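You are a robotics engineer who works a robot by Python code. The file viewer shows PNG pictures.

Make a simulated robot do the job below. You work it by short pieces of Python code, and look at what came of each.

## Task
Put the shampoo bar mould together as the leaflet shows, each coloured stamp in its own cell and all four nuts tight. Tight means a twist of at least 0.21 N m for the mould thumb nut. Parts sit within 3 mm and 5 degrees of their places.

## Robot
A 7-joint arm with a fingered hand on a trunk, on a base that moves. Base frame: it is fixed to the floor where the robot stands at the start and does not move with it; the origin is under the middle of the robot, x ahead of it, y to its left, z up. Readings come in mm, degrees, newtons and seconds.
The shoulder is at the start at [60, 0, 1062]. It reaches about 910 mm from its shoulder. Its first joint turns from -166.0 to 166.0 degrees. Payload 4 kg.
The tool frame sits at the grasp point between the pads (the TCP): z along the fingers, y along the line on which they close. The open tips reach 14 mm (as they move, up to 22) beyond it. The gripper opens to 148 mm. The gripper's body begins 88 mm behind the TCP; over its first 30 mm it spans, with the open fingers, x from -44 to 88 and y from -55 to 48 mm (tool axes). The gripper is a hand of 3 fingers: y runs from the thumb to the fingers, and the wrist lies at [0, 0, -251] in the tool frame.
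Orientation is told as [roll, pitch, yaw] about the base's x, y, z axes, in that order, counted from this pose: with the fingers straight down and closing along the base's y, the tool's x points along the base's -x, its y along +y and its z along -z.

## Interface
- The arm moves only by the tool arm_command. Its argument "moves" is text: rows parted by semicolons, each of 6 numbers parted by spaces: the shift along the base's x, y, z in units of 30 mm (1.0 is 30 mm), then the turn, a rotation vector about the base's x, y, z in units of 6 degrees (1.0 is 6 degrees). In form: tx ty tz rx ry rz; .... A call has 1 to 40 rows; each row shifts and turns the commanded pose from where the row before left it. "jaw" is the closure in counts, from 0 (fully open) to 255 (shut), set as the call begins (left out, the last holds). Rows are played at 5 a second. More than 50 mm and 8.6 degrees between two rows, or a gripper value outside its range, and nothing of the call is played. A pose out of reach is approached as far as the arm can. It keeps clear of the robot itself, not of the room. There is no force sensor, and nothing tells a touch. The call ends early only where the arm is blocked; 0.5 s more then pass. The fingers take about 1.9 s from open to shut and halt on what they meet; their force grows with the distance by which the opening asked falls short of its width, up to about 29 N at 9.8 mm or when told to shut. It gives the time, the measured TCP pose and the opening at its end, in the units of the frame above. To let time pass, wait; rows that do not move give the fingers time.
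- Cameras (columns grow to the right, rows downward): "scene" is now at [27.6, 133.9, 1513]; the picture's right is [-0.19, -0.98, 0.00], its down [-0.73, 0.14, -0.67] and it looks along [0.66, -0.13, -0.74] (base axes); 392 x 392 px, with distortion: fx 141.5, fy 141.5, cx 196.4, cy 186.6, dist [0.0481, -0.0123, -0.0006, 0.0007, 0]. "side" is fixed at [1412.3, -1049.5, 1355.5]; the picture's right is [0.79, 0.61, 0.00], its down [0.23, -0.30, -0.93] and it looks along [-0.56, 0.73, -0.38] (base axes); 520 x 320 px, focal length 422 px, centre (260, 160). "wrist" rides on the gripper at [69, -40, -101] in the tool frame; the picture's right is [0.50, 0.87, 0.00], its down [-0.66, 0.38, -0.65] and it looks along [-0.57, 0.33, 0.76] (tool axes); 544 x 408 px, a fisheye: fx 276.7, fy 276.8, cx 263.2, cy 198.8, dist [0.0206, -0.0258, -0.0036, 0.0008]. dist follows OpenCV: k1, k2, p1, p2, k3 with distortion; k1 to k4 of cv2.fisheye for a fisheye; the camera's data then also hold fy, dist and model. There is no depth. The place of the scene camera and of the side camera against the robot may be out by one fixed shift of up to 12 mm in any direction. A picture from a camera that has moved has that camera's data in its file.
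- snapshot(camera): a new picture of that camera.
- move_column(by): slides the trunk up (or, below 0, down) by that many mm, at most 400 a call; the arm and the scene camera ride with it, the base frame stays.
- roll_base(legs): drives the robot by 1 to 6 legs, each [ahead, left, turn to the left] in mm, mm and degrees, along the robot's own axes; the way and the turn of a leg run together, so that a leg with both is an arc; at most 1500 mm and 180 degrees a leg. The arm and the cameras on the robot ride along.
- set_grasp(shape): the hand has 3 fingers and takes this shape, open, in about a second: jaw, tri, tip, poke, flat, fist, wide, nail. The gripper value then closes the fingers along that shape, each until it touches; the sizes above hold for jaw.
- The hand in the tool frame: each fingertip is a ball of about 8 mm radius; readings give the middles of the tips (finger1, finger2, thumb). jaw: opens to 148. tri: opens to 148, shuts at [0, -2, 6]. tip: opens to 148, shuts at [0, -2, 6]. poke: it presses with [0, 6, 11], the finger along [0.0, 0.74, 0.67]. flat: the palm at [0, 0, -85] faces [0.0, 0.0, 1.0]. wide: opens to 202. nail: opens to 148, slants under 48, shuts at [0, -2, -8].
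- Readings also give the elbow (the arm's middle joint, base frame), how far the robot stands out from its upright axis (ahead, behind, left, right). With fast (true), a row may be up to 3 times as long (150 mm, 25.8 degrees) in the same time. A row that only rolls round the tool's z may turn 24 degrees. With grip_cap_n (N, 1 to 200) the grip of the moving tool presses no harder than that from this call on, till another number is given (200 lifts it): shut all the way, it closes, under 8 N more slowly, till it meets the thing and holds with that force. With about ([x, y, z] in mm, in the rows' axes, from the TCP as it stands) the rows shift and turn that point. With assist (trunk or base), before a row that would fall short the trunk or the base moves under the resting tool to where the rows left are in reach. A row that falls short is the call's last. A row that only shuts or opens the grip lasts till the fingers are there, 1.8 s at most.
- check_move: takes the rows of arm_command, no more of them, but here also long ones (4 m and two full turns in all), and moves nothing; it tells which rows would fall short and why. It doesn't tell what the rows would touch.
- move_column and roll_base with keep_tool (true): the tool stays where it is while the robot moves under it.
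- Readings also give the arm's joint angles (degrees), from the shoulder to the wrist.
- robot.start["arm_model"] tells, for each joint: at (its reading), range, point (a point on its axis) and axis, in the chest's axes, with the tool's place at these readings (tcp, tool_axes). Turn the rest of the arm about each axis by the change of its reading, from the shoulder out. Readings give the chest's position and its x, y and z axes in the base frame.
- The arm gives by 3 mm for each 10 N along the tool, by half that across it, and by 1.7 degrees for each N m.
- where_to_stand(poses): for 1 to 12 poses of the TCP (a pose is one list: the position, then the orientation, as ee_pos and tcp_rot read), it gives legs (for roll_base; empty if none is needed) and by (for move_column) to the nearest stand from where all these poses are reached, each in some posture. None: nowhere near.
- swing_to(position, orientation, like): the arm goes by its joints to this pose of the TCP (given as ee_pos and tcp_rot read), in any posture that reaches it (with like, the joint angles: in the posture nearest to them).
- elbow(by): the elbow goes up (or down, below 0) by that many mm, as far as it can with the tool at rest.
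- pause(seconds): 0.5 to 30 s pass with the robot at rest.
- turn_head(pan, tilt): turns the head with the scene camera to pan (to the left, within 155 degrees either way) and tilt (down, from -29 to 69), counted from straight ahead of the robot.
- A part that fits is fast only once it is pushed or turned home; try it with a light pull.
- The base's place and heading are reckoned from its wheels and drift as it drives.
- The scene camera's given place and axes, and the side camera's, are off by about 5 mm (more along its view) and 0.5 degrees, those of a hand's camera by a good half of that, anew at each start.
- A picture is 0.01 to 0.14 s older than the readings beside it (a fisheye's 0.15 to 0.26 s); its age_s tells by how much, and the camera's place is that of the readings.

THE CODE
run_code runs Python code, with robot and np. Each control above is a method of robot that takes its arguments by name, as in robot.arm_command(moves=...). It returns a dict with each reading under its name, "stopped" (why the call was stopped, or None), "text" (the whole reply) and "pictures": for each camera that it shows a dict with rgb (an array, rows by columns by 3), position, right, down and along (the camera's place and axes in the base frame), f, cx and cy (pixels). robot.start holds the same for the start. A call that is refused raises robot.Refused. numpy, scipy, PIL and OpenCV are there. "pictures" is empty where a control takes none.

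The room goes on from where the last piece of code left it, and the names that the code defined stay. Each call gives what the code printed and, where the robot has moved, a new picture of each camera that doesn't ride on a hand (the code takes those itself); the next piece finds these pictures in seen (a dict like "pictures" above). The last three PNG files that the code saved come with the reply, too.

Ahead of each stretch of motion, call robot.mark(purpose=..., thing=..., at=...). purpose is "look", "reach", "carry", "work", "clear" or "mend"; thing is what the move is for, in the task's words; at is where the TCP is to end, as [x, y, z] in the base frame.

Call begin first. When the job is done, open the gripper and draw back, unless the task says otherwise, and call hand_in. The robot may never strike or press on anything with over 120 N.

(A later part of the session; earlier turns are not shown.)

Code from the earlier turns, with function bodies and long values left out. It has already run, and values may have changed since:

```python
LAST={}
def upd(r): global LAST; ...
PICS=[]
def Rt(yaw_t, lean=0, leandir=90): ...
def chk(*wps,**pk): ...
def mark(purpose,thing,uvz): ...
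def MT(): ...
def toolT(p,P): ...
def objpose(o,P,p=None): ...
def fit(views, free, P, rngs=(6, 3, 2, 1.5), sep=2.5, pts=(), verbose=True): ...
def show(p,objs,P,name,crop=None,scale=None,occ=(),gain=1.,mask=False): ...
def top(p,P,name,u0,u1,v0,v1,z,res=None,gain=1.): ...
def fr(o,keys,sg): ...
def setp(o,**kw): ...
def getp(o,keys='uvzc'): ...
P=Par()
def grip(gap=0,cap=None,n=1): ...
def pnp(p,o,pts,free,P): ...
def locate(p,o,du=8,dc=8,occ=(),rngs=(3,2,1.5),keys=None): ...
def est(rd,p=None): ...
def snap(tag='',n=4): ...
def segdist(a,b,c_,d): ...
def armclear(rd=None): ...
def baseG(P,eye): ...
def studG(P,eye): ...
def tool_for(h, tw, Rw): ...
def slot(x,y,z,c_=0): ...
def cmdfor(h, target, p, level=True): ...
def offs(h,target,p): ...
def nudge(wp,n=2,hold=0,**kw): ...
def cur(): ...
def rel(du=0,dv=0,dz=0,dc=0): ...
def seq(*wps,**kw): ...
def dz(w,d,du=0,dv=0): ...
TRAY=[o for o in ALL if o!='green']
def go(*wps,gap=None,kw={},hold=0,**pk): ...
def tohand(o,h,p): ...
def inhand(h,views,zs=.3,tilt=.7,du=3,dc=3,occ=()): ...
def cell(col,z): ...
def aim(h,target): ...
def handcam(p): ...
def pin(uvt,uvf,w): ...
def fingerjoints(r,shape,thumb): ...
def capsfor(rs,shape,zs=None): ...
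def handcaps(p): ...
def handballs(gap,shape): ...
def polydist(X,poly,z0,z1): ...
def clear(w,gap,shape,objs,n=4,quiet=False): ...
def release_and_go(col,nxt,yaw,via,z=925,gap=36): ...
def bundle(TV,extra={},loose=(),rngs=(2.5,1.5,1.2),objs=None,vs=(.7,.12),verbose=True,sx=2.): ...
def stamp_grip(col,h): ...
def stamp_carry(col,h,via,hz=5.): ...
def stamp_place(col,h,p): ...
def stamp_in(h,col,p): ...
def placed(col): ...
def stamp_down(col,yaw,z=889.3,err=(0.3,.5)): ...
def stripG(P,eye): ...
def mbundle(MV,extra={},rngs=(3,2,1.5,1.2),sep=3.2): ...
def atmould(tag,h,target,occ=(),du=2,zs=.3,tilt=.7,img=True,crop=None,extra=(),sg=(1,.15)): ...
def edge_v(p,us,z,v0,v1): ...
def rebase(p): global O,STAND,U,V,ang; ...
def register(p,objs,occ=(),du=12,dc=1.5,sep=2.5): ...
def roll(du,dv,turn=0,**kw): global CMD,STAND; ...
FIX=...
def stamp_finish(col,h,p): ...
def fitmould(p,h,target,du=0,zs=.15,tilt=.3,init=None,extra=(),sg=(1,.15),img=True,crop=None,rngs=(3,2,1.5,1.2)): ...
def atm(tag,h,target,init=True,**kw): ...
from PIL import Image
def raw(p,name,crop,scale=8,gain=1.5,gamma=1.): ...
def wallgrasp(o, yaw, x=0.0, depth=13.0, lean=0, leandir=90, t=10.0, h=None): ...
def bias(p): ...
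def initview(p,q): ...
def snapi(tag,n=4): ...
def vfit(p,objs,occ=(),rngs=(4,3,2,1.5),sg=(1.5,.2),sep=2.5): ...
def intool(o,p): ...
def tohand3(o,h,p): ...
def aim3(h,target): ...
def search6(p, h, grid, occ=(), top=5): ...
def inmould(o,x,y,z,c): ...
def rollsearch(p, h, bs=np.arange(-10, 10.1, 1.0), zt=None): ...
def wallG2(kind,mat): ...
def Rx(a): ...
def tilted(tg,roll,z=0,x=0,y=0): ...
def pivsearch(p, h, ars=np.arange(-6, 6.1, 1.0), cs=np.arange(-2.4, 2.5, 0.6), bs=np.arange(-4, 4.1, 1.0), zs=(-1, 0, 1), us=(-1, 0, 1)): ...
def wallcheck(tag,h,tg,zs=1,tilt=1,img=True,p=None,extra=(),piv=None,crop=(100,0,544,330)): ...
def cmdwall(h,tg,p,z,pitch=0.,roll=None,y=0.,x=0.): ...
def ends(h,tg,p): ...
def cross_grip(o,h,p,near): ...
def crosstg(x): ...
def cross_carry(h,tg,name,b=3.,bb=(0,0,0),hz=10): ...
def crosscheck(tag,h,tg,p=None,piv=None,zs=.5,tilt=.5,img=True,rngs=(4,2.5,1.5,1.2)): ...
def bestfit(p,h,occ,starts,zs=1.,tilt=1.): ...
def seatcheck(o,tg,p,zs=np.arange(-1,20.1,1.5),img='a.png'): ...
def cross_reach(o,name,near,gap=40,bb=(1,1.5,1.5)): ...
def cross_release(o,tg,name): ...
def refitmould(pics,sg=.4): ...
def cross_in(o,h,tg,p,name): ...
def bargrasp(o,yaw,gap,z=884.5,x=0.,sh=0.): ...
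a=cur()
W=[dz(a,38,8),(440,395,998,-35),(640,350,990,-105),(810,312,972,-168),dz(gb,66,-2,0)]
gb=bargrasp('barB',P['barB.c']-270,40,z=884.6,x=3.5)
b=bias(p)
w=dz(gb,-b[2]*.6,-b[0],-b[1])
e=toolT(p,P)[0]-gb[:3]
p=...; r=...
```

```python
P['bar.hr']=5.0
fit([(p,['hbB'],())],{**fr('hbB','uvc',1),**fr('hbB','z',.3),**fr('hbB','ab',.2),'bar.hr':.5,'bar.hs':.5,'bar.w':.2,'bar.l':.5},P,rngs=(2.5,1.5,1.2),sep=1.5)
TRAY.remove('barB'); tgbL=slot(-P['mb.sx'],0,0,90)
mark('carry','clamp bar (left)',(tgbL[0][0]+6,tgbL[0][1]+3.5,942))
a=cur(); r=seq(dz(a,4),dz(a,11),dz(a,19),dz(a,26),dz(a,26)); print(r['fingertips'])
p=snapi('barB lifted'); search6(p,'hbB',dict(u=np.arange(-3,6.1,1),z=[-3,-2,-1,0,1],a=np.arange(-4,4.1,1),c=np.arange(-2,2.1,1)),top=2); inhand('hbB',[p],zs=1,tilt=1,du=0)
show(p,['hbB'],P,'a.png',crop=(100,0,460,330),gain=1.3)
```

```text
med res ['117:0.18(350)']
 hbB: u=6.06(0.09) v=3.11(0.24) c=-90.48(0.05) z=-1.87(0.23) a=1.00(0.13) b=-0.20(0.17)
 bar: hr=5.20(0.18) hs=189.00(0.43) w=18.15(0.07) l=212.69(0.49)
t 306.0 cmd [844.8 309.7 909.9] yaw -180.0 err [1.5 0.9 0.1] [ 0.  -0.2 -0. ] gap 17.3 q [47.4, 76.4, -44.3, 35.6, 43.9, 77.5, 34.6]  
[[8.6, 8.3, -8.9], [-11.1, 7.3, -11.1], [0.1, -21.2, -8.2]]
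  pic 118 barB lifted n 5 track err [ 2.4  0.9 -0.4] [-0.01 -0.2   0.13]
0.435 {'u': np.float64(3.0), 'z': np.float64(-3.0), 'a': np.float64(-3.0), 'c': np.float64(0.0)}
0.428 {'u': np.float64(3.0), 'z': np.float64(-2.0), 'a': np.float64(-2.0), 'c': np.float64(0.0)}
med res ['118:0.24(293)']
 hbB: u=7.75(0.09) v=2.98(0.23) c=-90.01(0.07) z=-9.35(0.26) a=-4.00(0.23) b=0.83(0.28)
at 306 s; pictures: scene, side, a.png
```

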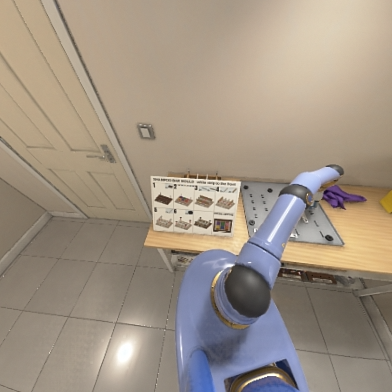

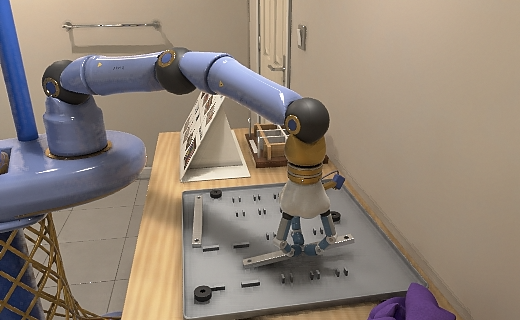

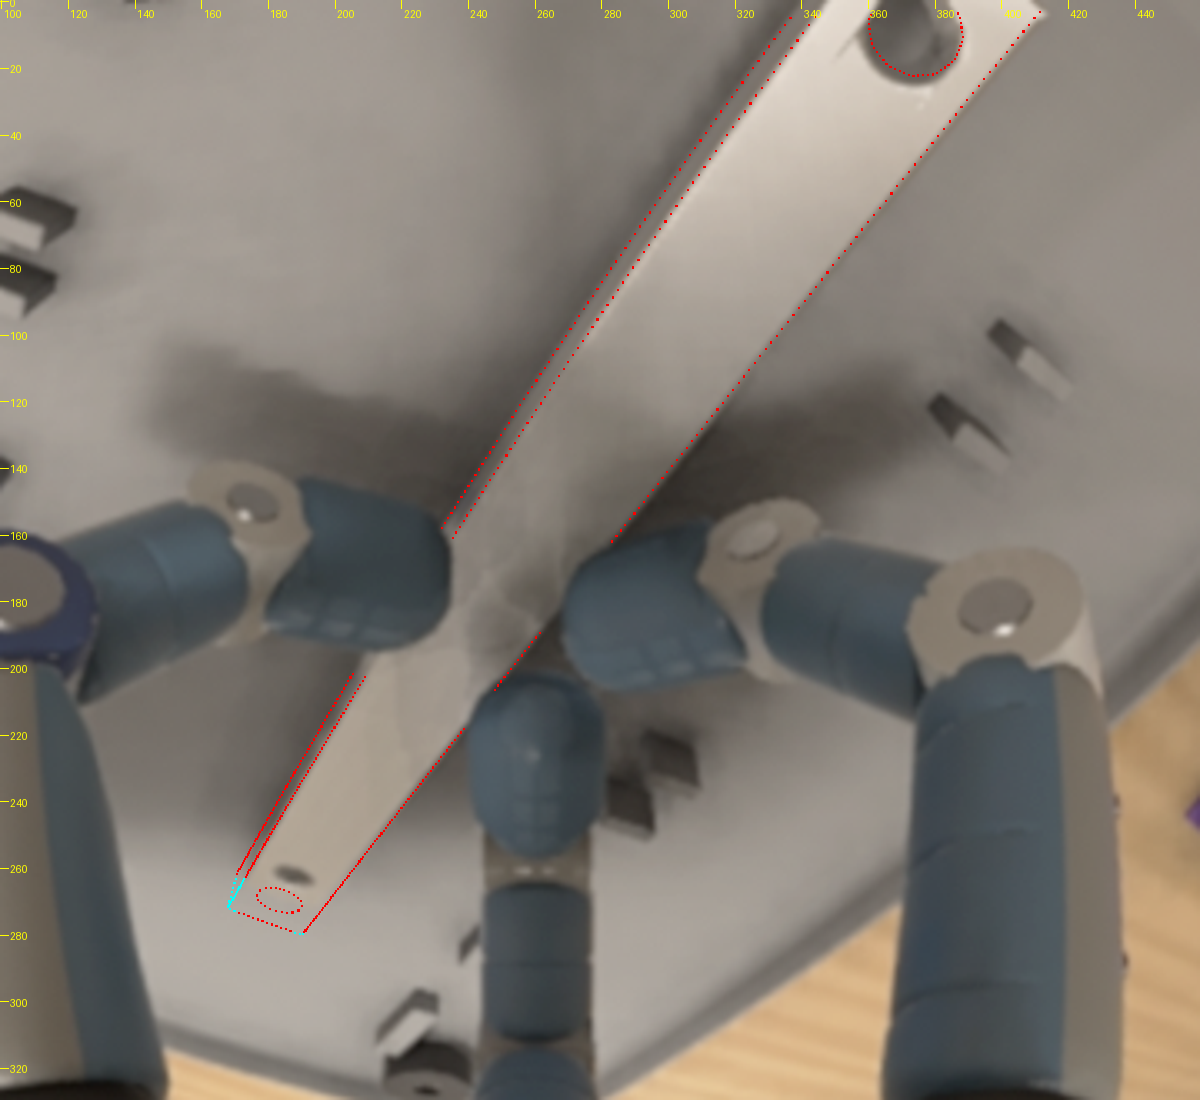

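```python
search6(p,'hbB',dict(u=np.arange(-3,3.1,1),v=[-3,-1.5,0,1.5],z=np.arange(-4,7.1,1),a=np.arange(-9,0.1,1),c=np.arange(-2,2.1,1)),top=3); inhand('hbB',[p],zs=1,tilt=1.5,du=0)
show(p,['hbB'],P,'a.png',crop=(100,0,460,330),gain=1.3); raw(p,'b.png',(170,120,350,280),7,2,.8)
to,Ro=objpose('hbB',P,p); print(to,[ (to+Ro@[s*106,0,0]).round(1) for s in(-1,1)])
Image.fromarray(seen['side']['rgb'][190:300,220:380]).resize((1280,880),Image.BICUBIC).save('c.png')
```

```text
0.631 {'u': np.float64(-1.0), 'v': np.float64(0.0), 'z': np.float64(-3.0), 'a': np.float64(-3.0), 'c': np.float64(1.0)}
0.617 {'u': np.float64(-1.0), 'v': np.float64(1.5), 'z': np.float64(-3.0), 'a': np.float64(-3.0), 'c': np.float64(1.0)}
0.605 {'u': np.float64(-1.0), 'v': np.float64(-1.5), 'z': np.float64(-3.0), 'a': np.float64(-3.0), 'c': np.float64(1.0)}
med res ['118:0.14(303)']
 hbB: u=7.06(0.08) v=3.85(0.10) c=-89.53(0.07) z=-11.85(0.24) a=-5.83(0.21) b=1.27(0.28)
[840.49 307.48 898.04] [array([841.9, 202.1, 886.6]), array([839.1, 412.9, 909.5])]
at 306 s; pictures: a.png, b.png, c.png
```

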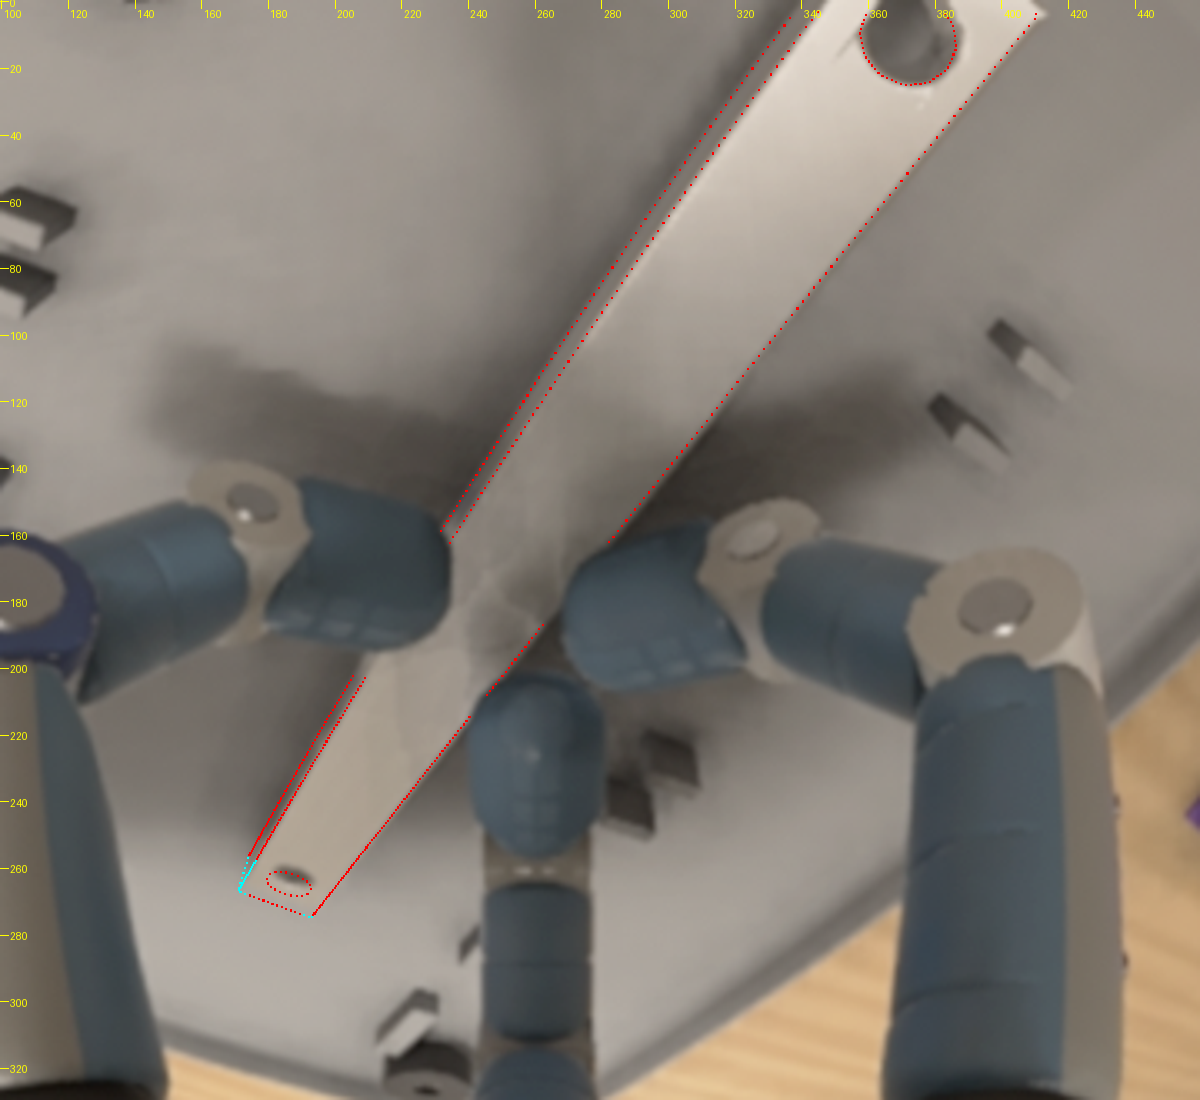

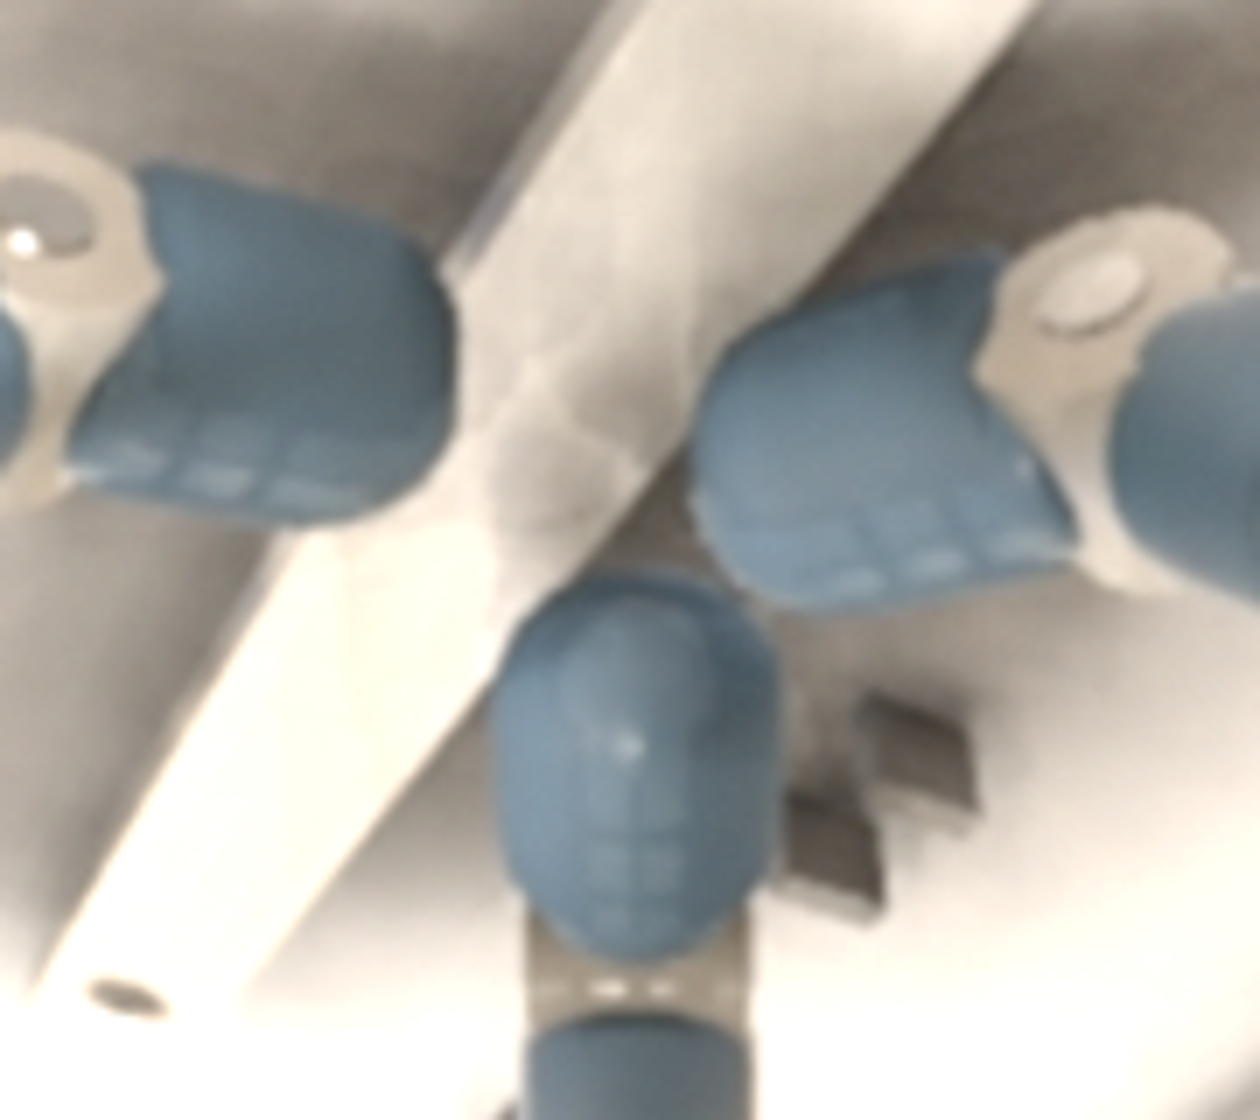

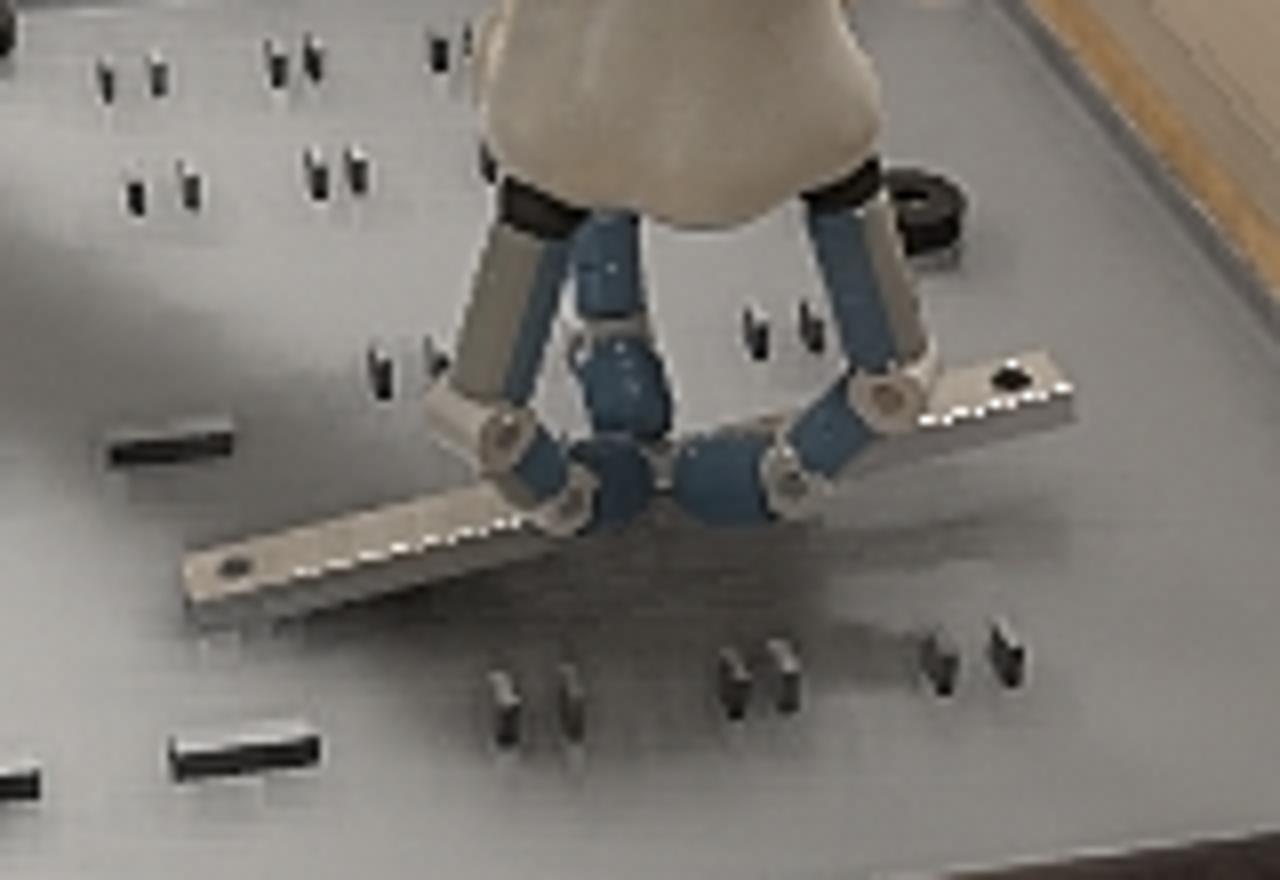

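```python
a=cur(); mark('mend','clamp bar (left)',dz(a,-26,0,-3)[:3])
r=seq(dz(a,-5),dz(a,-11),dz(a,-15),dz(a,-16.5)); print(r['fingertips'])
grip(40,n=2)
p=snapi('barB set down'); locate(p,'barB',du=5,dc=2)
show(p,['barB'],P,'a.png',crop=(100,0,460,330),gain=1.3); print(bias(p))
```

```text
t 307.0 cmd [844.8 309.7 893.4] yaw -180.0 err [1.3 0.5 0.3] [ 0.  -0.2  0.1] gap 16.9 q [46.5, 78.5, -47.6, 36.3, 47.9, 76.5, 33.4]  
[[8.6, 8.3, -8.9], [-10.5, 6.4, -10.6], [0.1, -21.2, -8.2]]
t 308.4 cmd [844.8 309.7 893.4] yaw -180.0 err [ 1.6  0.2 -0. ] [ 0.  -0.2  0.1] gap 39.1 q [46.5, 78.5, -47.6, 36.4, 47.9, 76.5, 33.4]  
   tips [[23.7, 14.0, -8.1], [-24.2, 12.7, -9.5], [0.0, -28.0, -8.5]]
  pic 119 barB set down n 5 track err [ 1.6 -1.  -0.6] [-0.01 -0.18  0.13]
search barB 0.66 [ 0. -2.] 2.0
med res ['119:0.34(371)']
 barB: u=839.85(0.02) v=304.45(0.09) c=91.78(0.02)
[ 2.08 -0.3  -0.17]
at 308 s; pictures: scene, side, a.png
```

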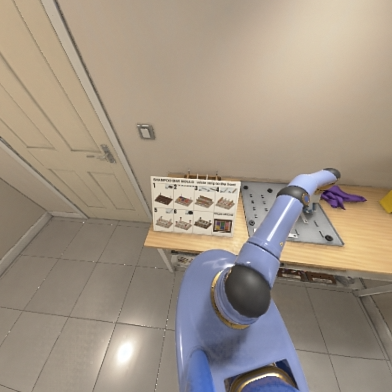

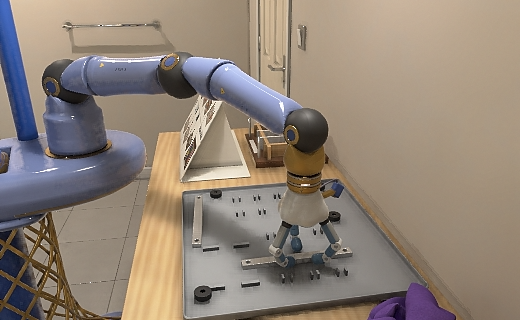

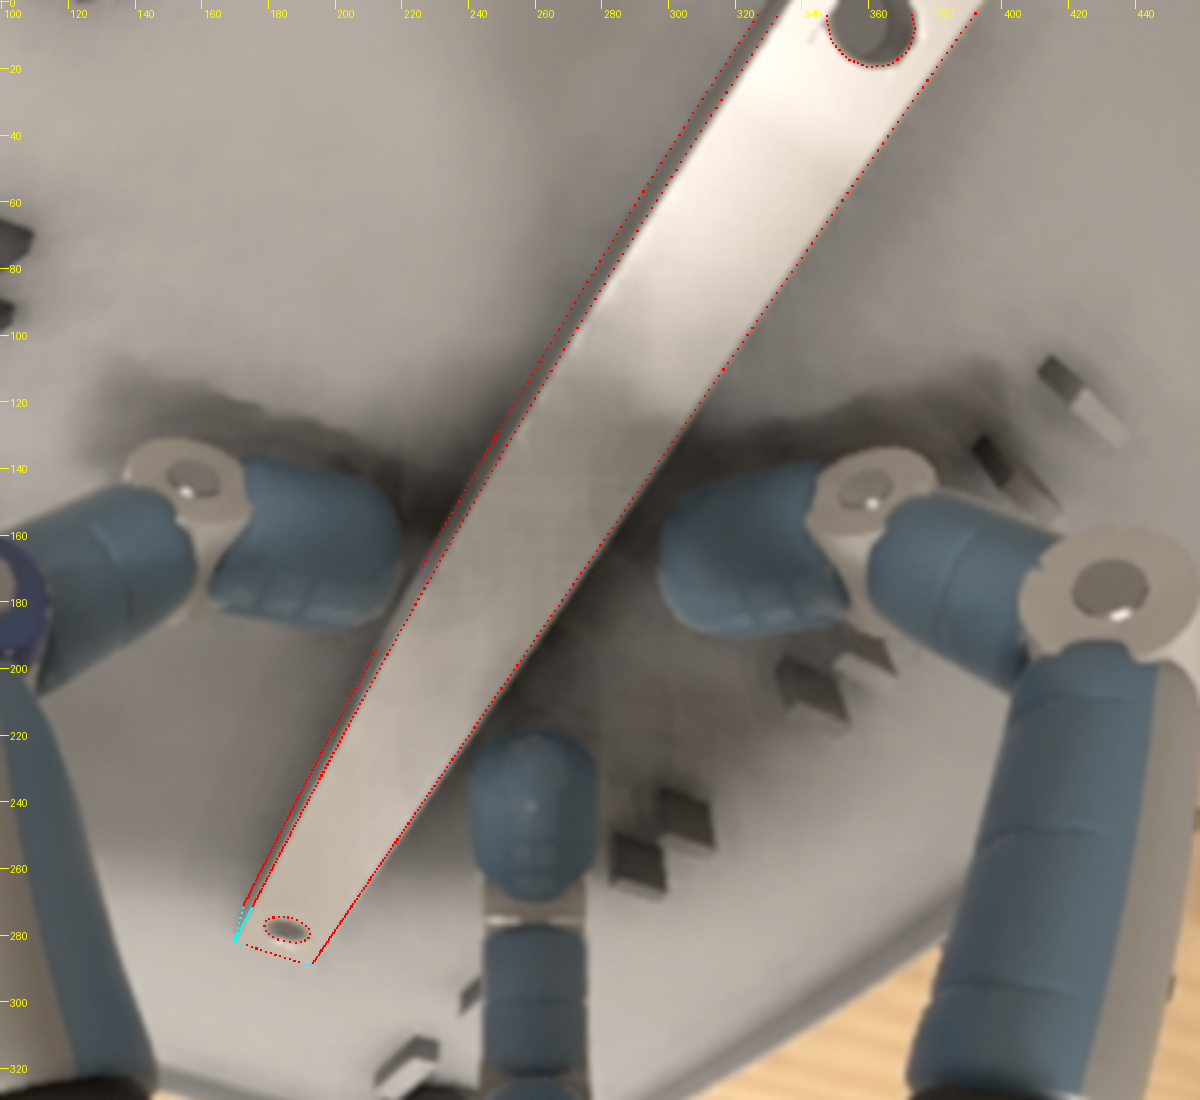

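```python
gb=bargrasp('barB',P['barB.c']-270,40,z=884.,x=0.,sh=.8); b=bias(p); w=dz(gb,-b[2],-b[0],-b[1]); mark('reach','clamp bar (left)',gb[:3])
go(dz(w,5),w,vmax=5,acc=4,vend=3,blend=4,hold=1)
r=grip(0,14,n=4)
p=snapi('barB gripped 2'); tohand3('barB','hbB',p); print(getp('hbB','uvzabc'))
search6(p,'hbB',dict(u=np.arange(-3,8.1,.7),v=[-1,0,1],z=[-1,0,1],c=np.arange(-3,3.1,.5)),top=2); inhand('hbB',[p],zs=.5,tilt=.5,du=0)
show(p,['hbB'],P,'a.png',crop=(100,0,460,330),gain=1.3)
```

```text
t 309.4 cmd [845.6 305.  884.2] yaw -178.2 err [ 1.5 -1.5  0.2] [0.   0.   0.12] gap 39.4 q [46.2, 78.4, -47.0, 38.7, 47.9, 74.8, 30.5]  
t 310.7 cmd [845.6 305.  884.2] yaw -178.2 err [ 1.8 -1.5  0.2] [ 0.   -0.1   0.12] gap 21.3 q [46.2, 78.4, -47.0, 38.6, 47.9, 74.8, 30.5]  
   tips [[12.4, 7.2, -8.1], [-11.6, 7.1, -8.3], [-0.4, -25.7, -7.9]]
  pic 120 barB gripped 2 n 5 track err [ 1.6 -1.  -0.3] [ 0.06 -0.12  0.1 ]
[  7.77  -0.04  -2.16   0.46   0.29 -90.23]
0.618 {'u': np.float64(0.5), 'v': np.float64(0.0), 'z': np.float64(-1.0), 'c': np.float64(0.0)}
0.613 {'u': np.float64(0.5), 'v': np.float64(-1.0), 'z': np.float64(-1.0), 'c': np.float64(0.0)}
med res ['120:0.17(334)']
 hbB: u=8.58(0.06) v=-0.26(0.11) c=-90.43(0.05) z=-2.35(0.15) a=1.23(0.13) b=-0.37(0.26)
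at 311 s; pictures: scene, side, a.png
```

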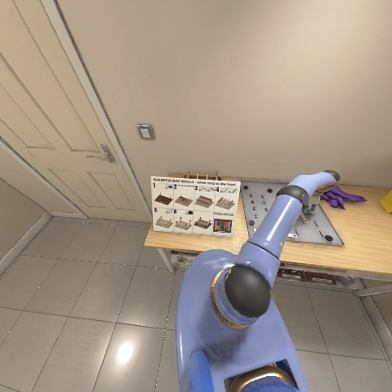

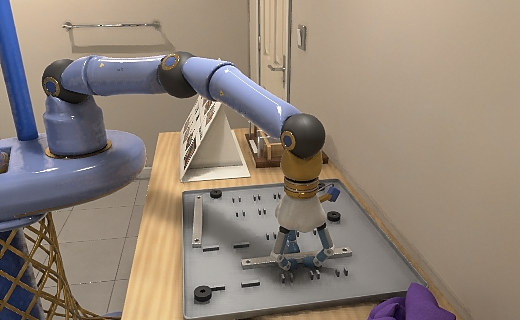

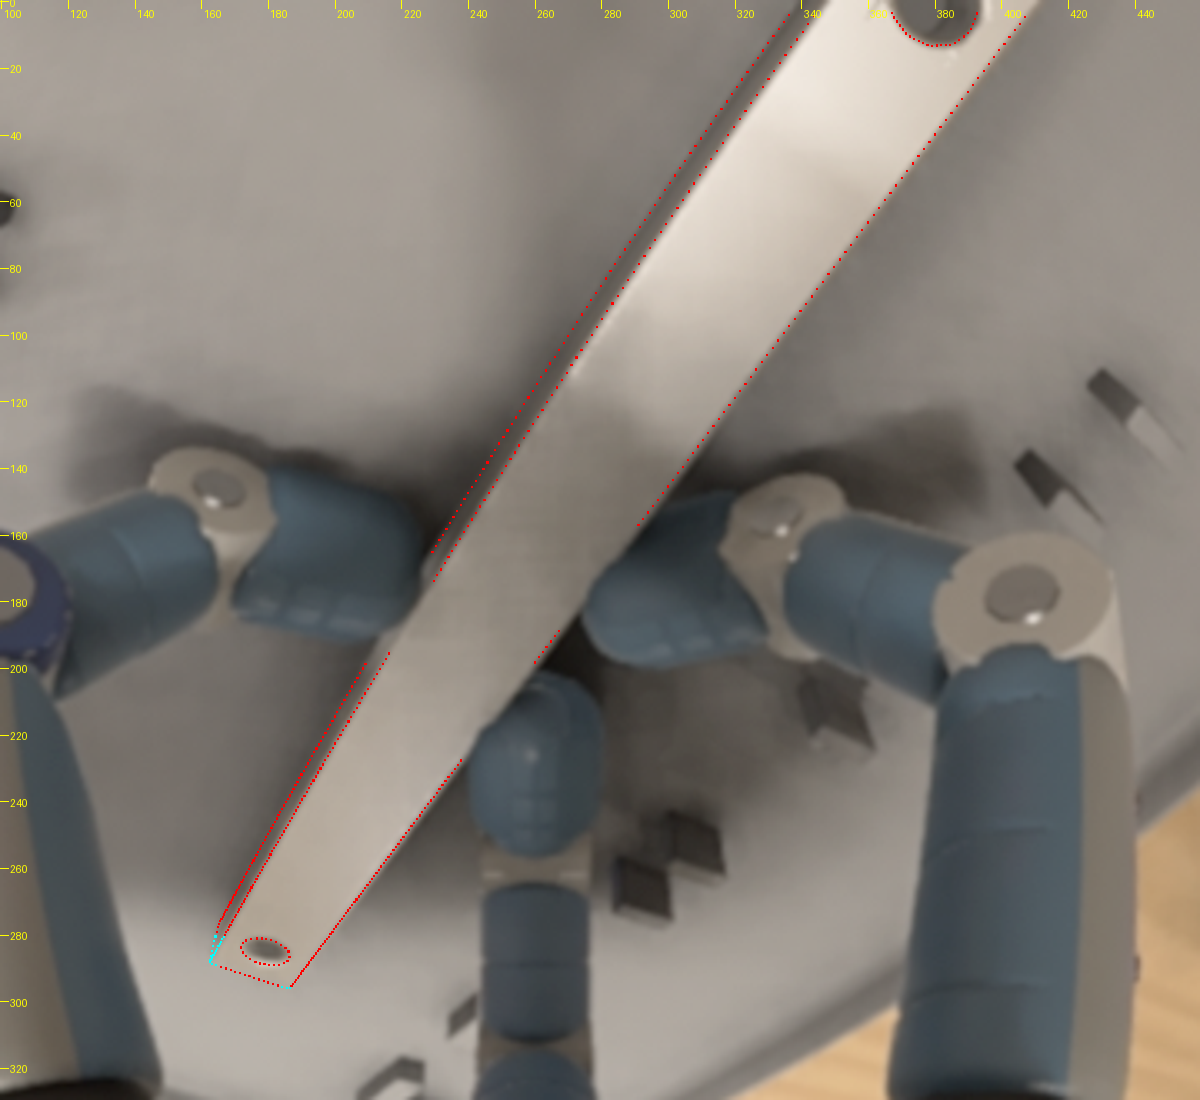

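```python
r=upd(robot.pause(seconds=1.0)); print(r['t'],r['fingertips'],r['finger_gap'])
p=snapi('barB gripped 3',n=2); inhand('hbB',[p],zs=.5,tilt=.5,du=0); raw(p,'a.png',(150,120,370,280),6,2,.8)
```

```text
311.7 [[4.4, 6.0, -9.3], [-8.8, 6.2, -10.4], [0.2, -23.2, -8.1]] 14.9
  pic 121 barB gripped 3 n 3 track err [ 1.4 -1.2 -0.5] [ 0.03 -0.07  0.08]
med res ['121:0.32(126)']
 hbB: u=8.02(0.12) v=-0.02(0.23) c=-90.22(0.09) z=-2.47(0.41) a=1.24(0.31) b=-0.04(0.46)
at 312 s; pictures: scene, side, a.png
```

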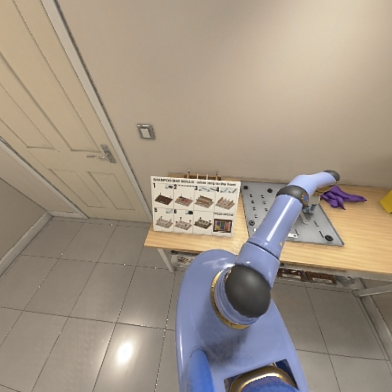

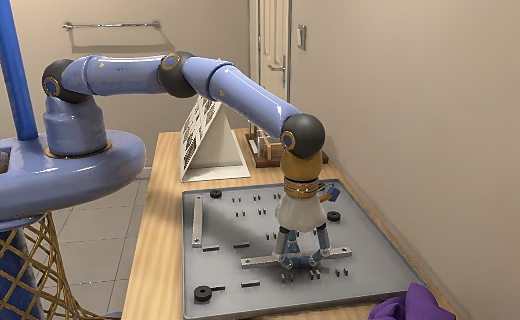

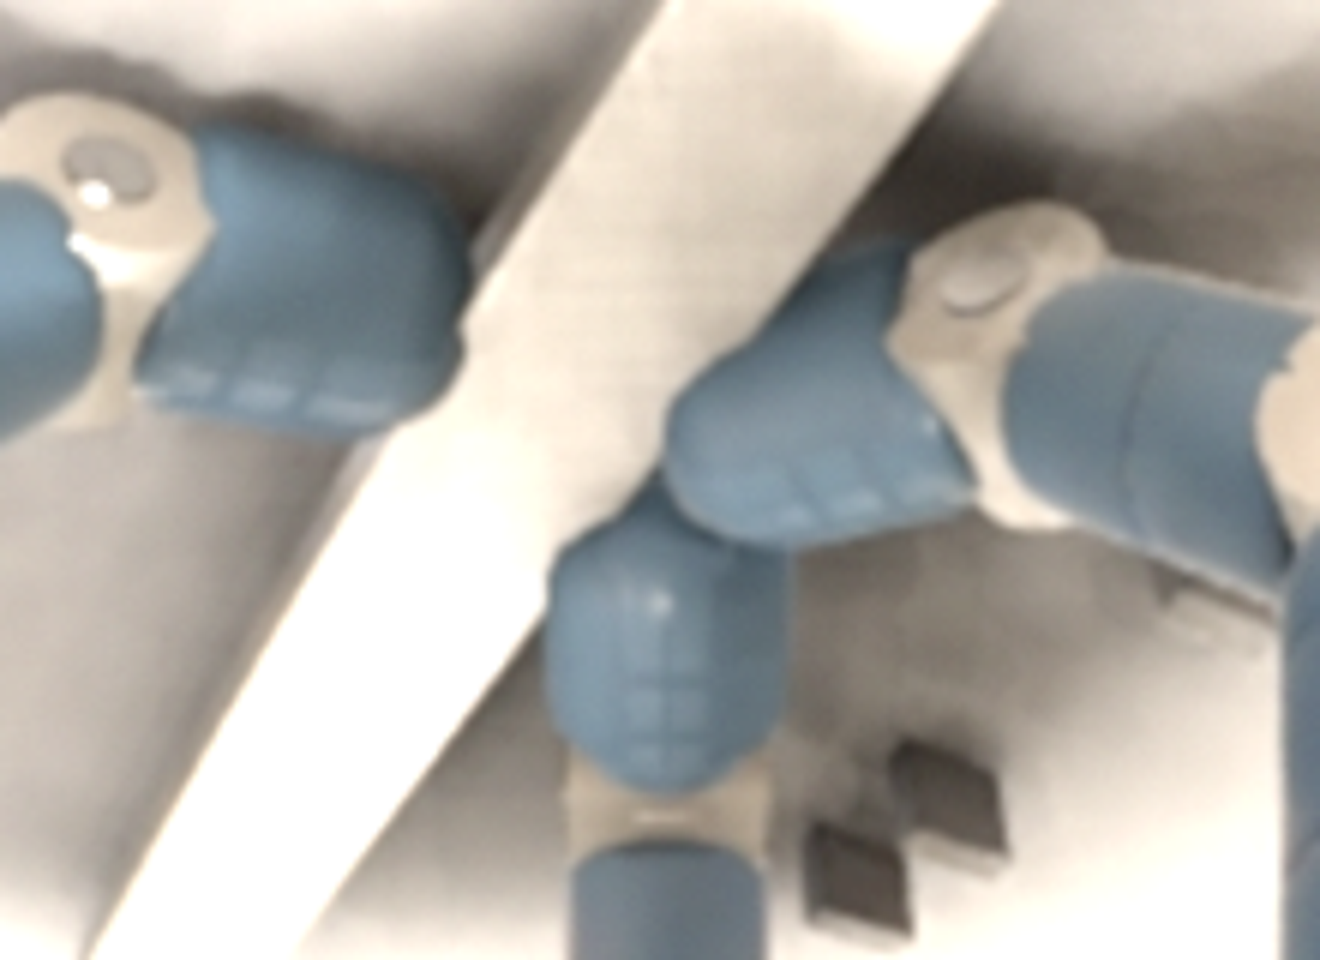

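```python
search6(p,'hbB',dict(u=np.arange(-2,2.1,.5),v=[-1,0,1],z=[-1,0,1],c=np.arange(-4,4.1,.5)),top=1); inhand('hbB',[p],zs=.3,tilt=.3,du=0)
mark('carry','clamp bar (left)',(tgbL[0][0]+8,tgbL[0][1],942))
a=cur(); r=seq(dz(a,2.5),dz(a,6),dz(a,10),dz(a,13),dz(a,13),dz(a,13)); print(r['fingertips'])
p=snapi('barB lifted 2'); search6(p,'hbB',dict(u=np.arange(-2,2.1,1),z=np.arange(-10,1.1,1),a=np.arange(-5,5.1,1),c=np.arange(-2,2.1,1)),top=2); inhand('hbB',[p],zs=1,tilt=1,du=0)
show(p,['hbB'],P,'a.png',crop=(100,0,460,330),gain=1.3)
Image.fromarray(robot.snapshot(camera='side')['pictures']['side']['rgb'][190:300,220:380]).resize((1280,880),Image.BICUBIC).save('c.png')
```

```text
0.614 {'u': np.float64(1.5), 'v': np.float64(0.0), 'z': np.float64(0.0), 'c': np.float64(0.0)}
med res ['121:0.19(312)']
 hbB: u=9.91(0.06) v=0.64(0.11) c=-90.58(0.05) z=-2.31(0.15) a=1.29(0.13) b=-0.42(0.23)
t 313.1 cmd [845.6 305.  897.2] yaw -178.2 err [ 1.3 -1.5 -0.9] [ 0.   -0.1   0.12] gap 12.9 q [46.1, 77.1, -47.1, 39.0, 47.4, 75.7, 30.4]  
[[5.0, 6.2, -7.6], [-7.4, 6.0, -8.9], [0.2, -23.2, -8.1]]
  pic 122 barB lifted 2 n 5 track err [ 1.8 -1.7 -0.6] [ 0.04 -0.15  0.1 ]
0.587 {'u': np.float64(-1.0), 'z': np.float64(0.0), 'a': np.float64(-2.0), 'c': np.float64(0.0)}
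0.582 {'u': np.float64(-2.0), 'z': np.float64(-3.0), 'a': np.float64(-2.0), 'c': np.float64(0.0)}
med res ['122:0.13(359)']
 hbB: u=9.10(0.06) v=0.54(0.10) c=-91.21(0.05) z=-2.73(0.18) a=0.94(0.14) b=-2.26(0.24)
at 313 s; pictures: scene, side, a.png, c.png
```

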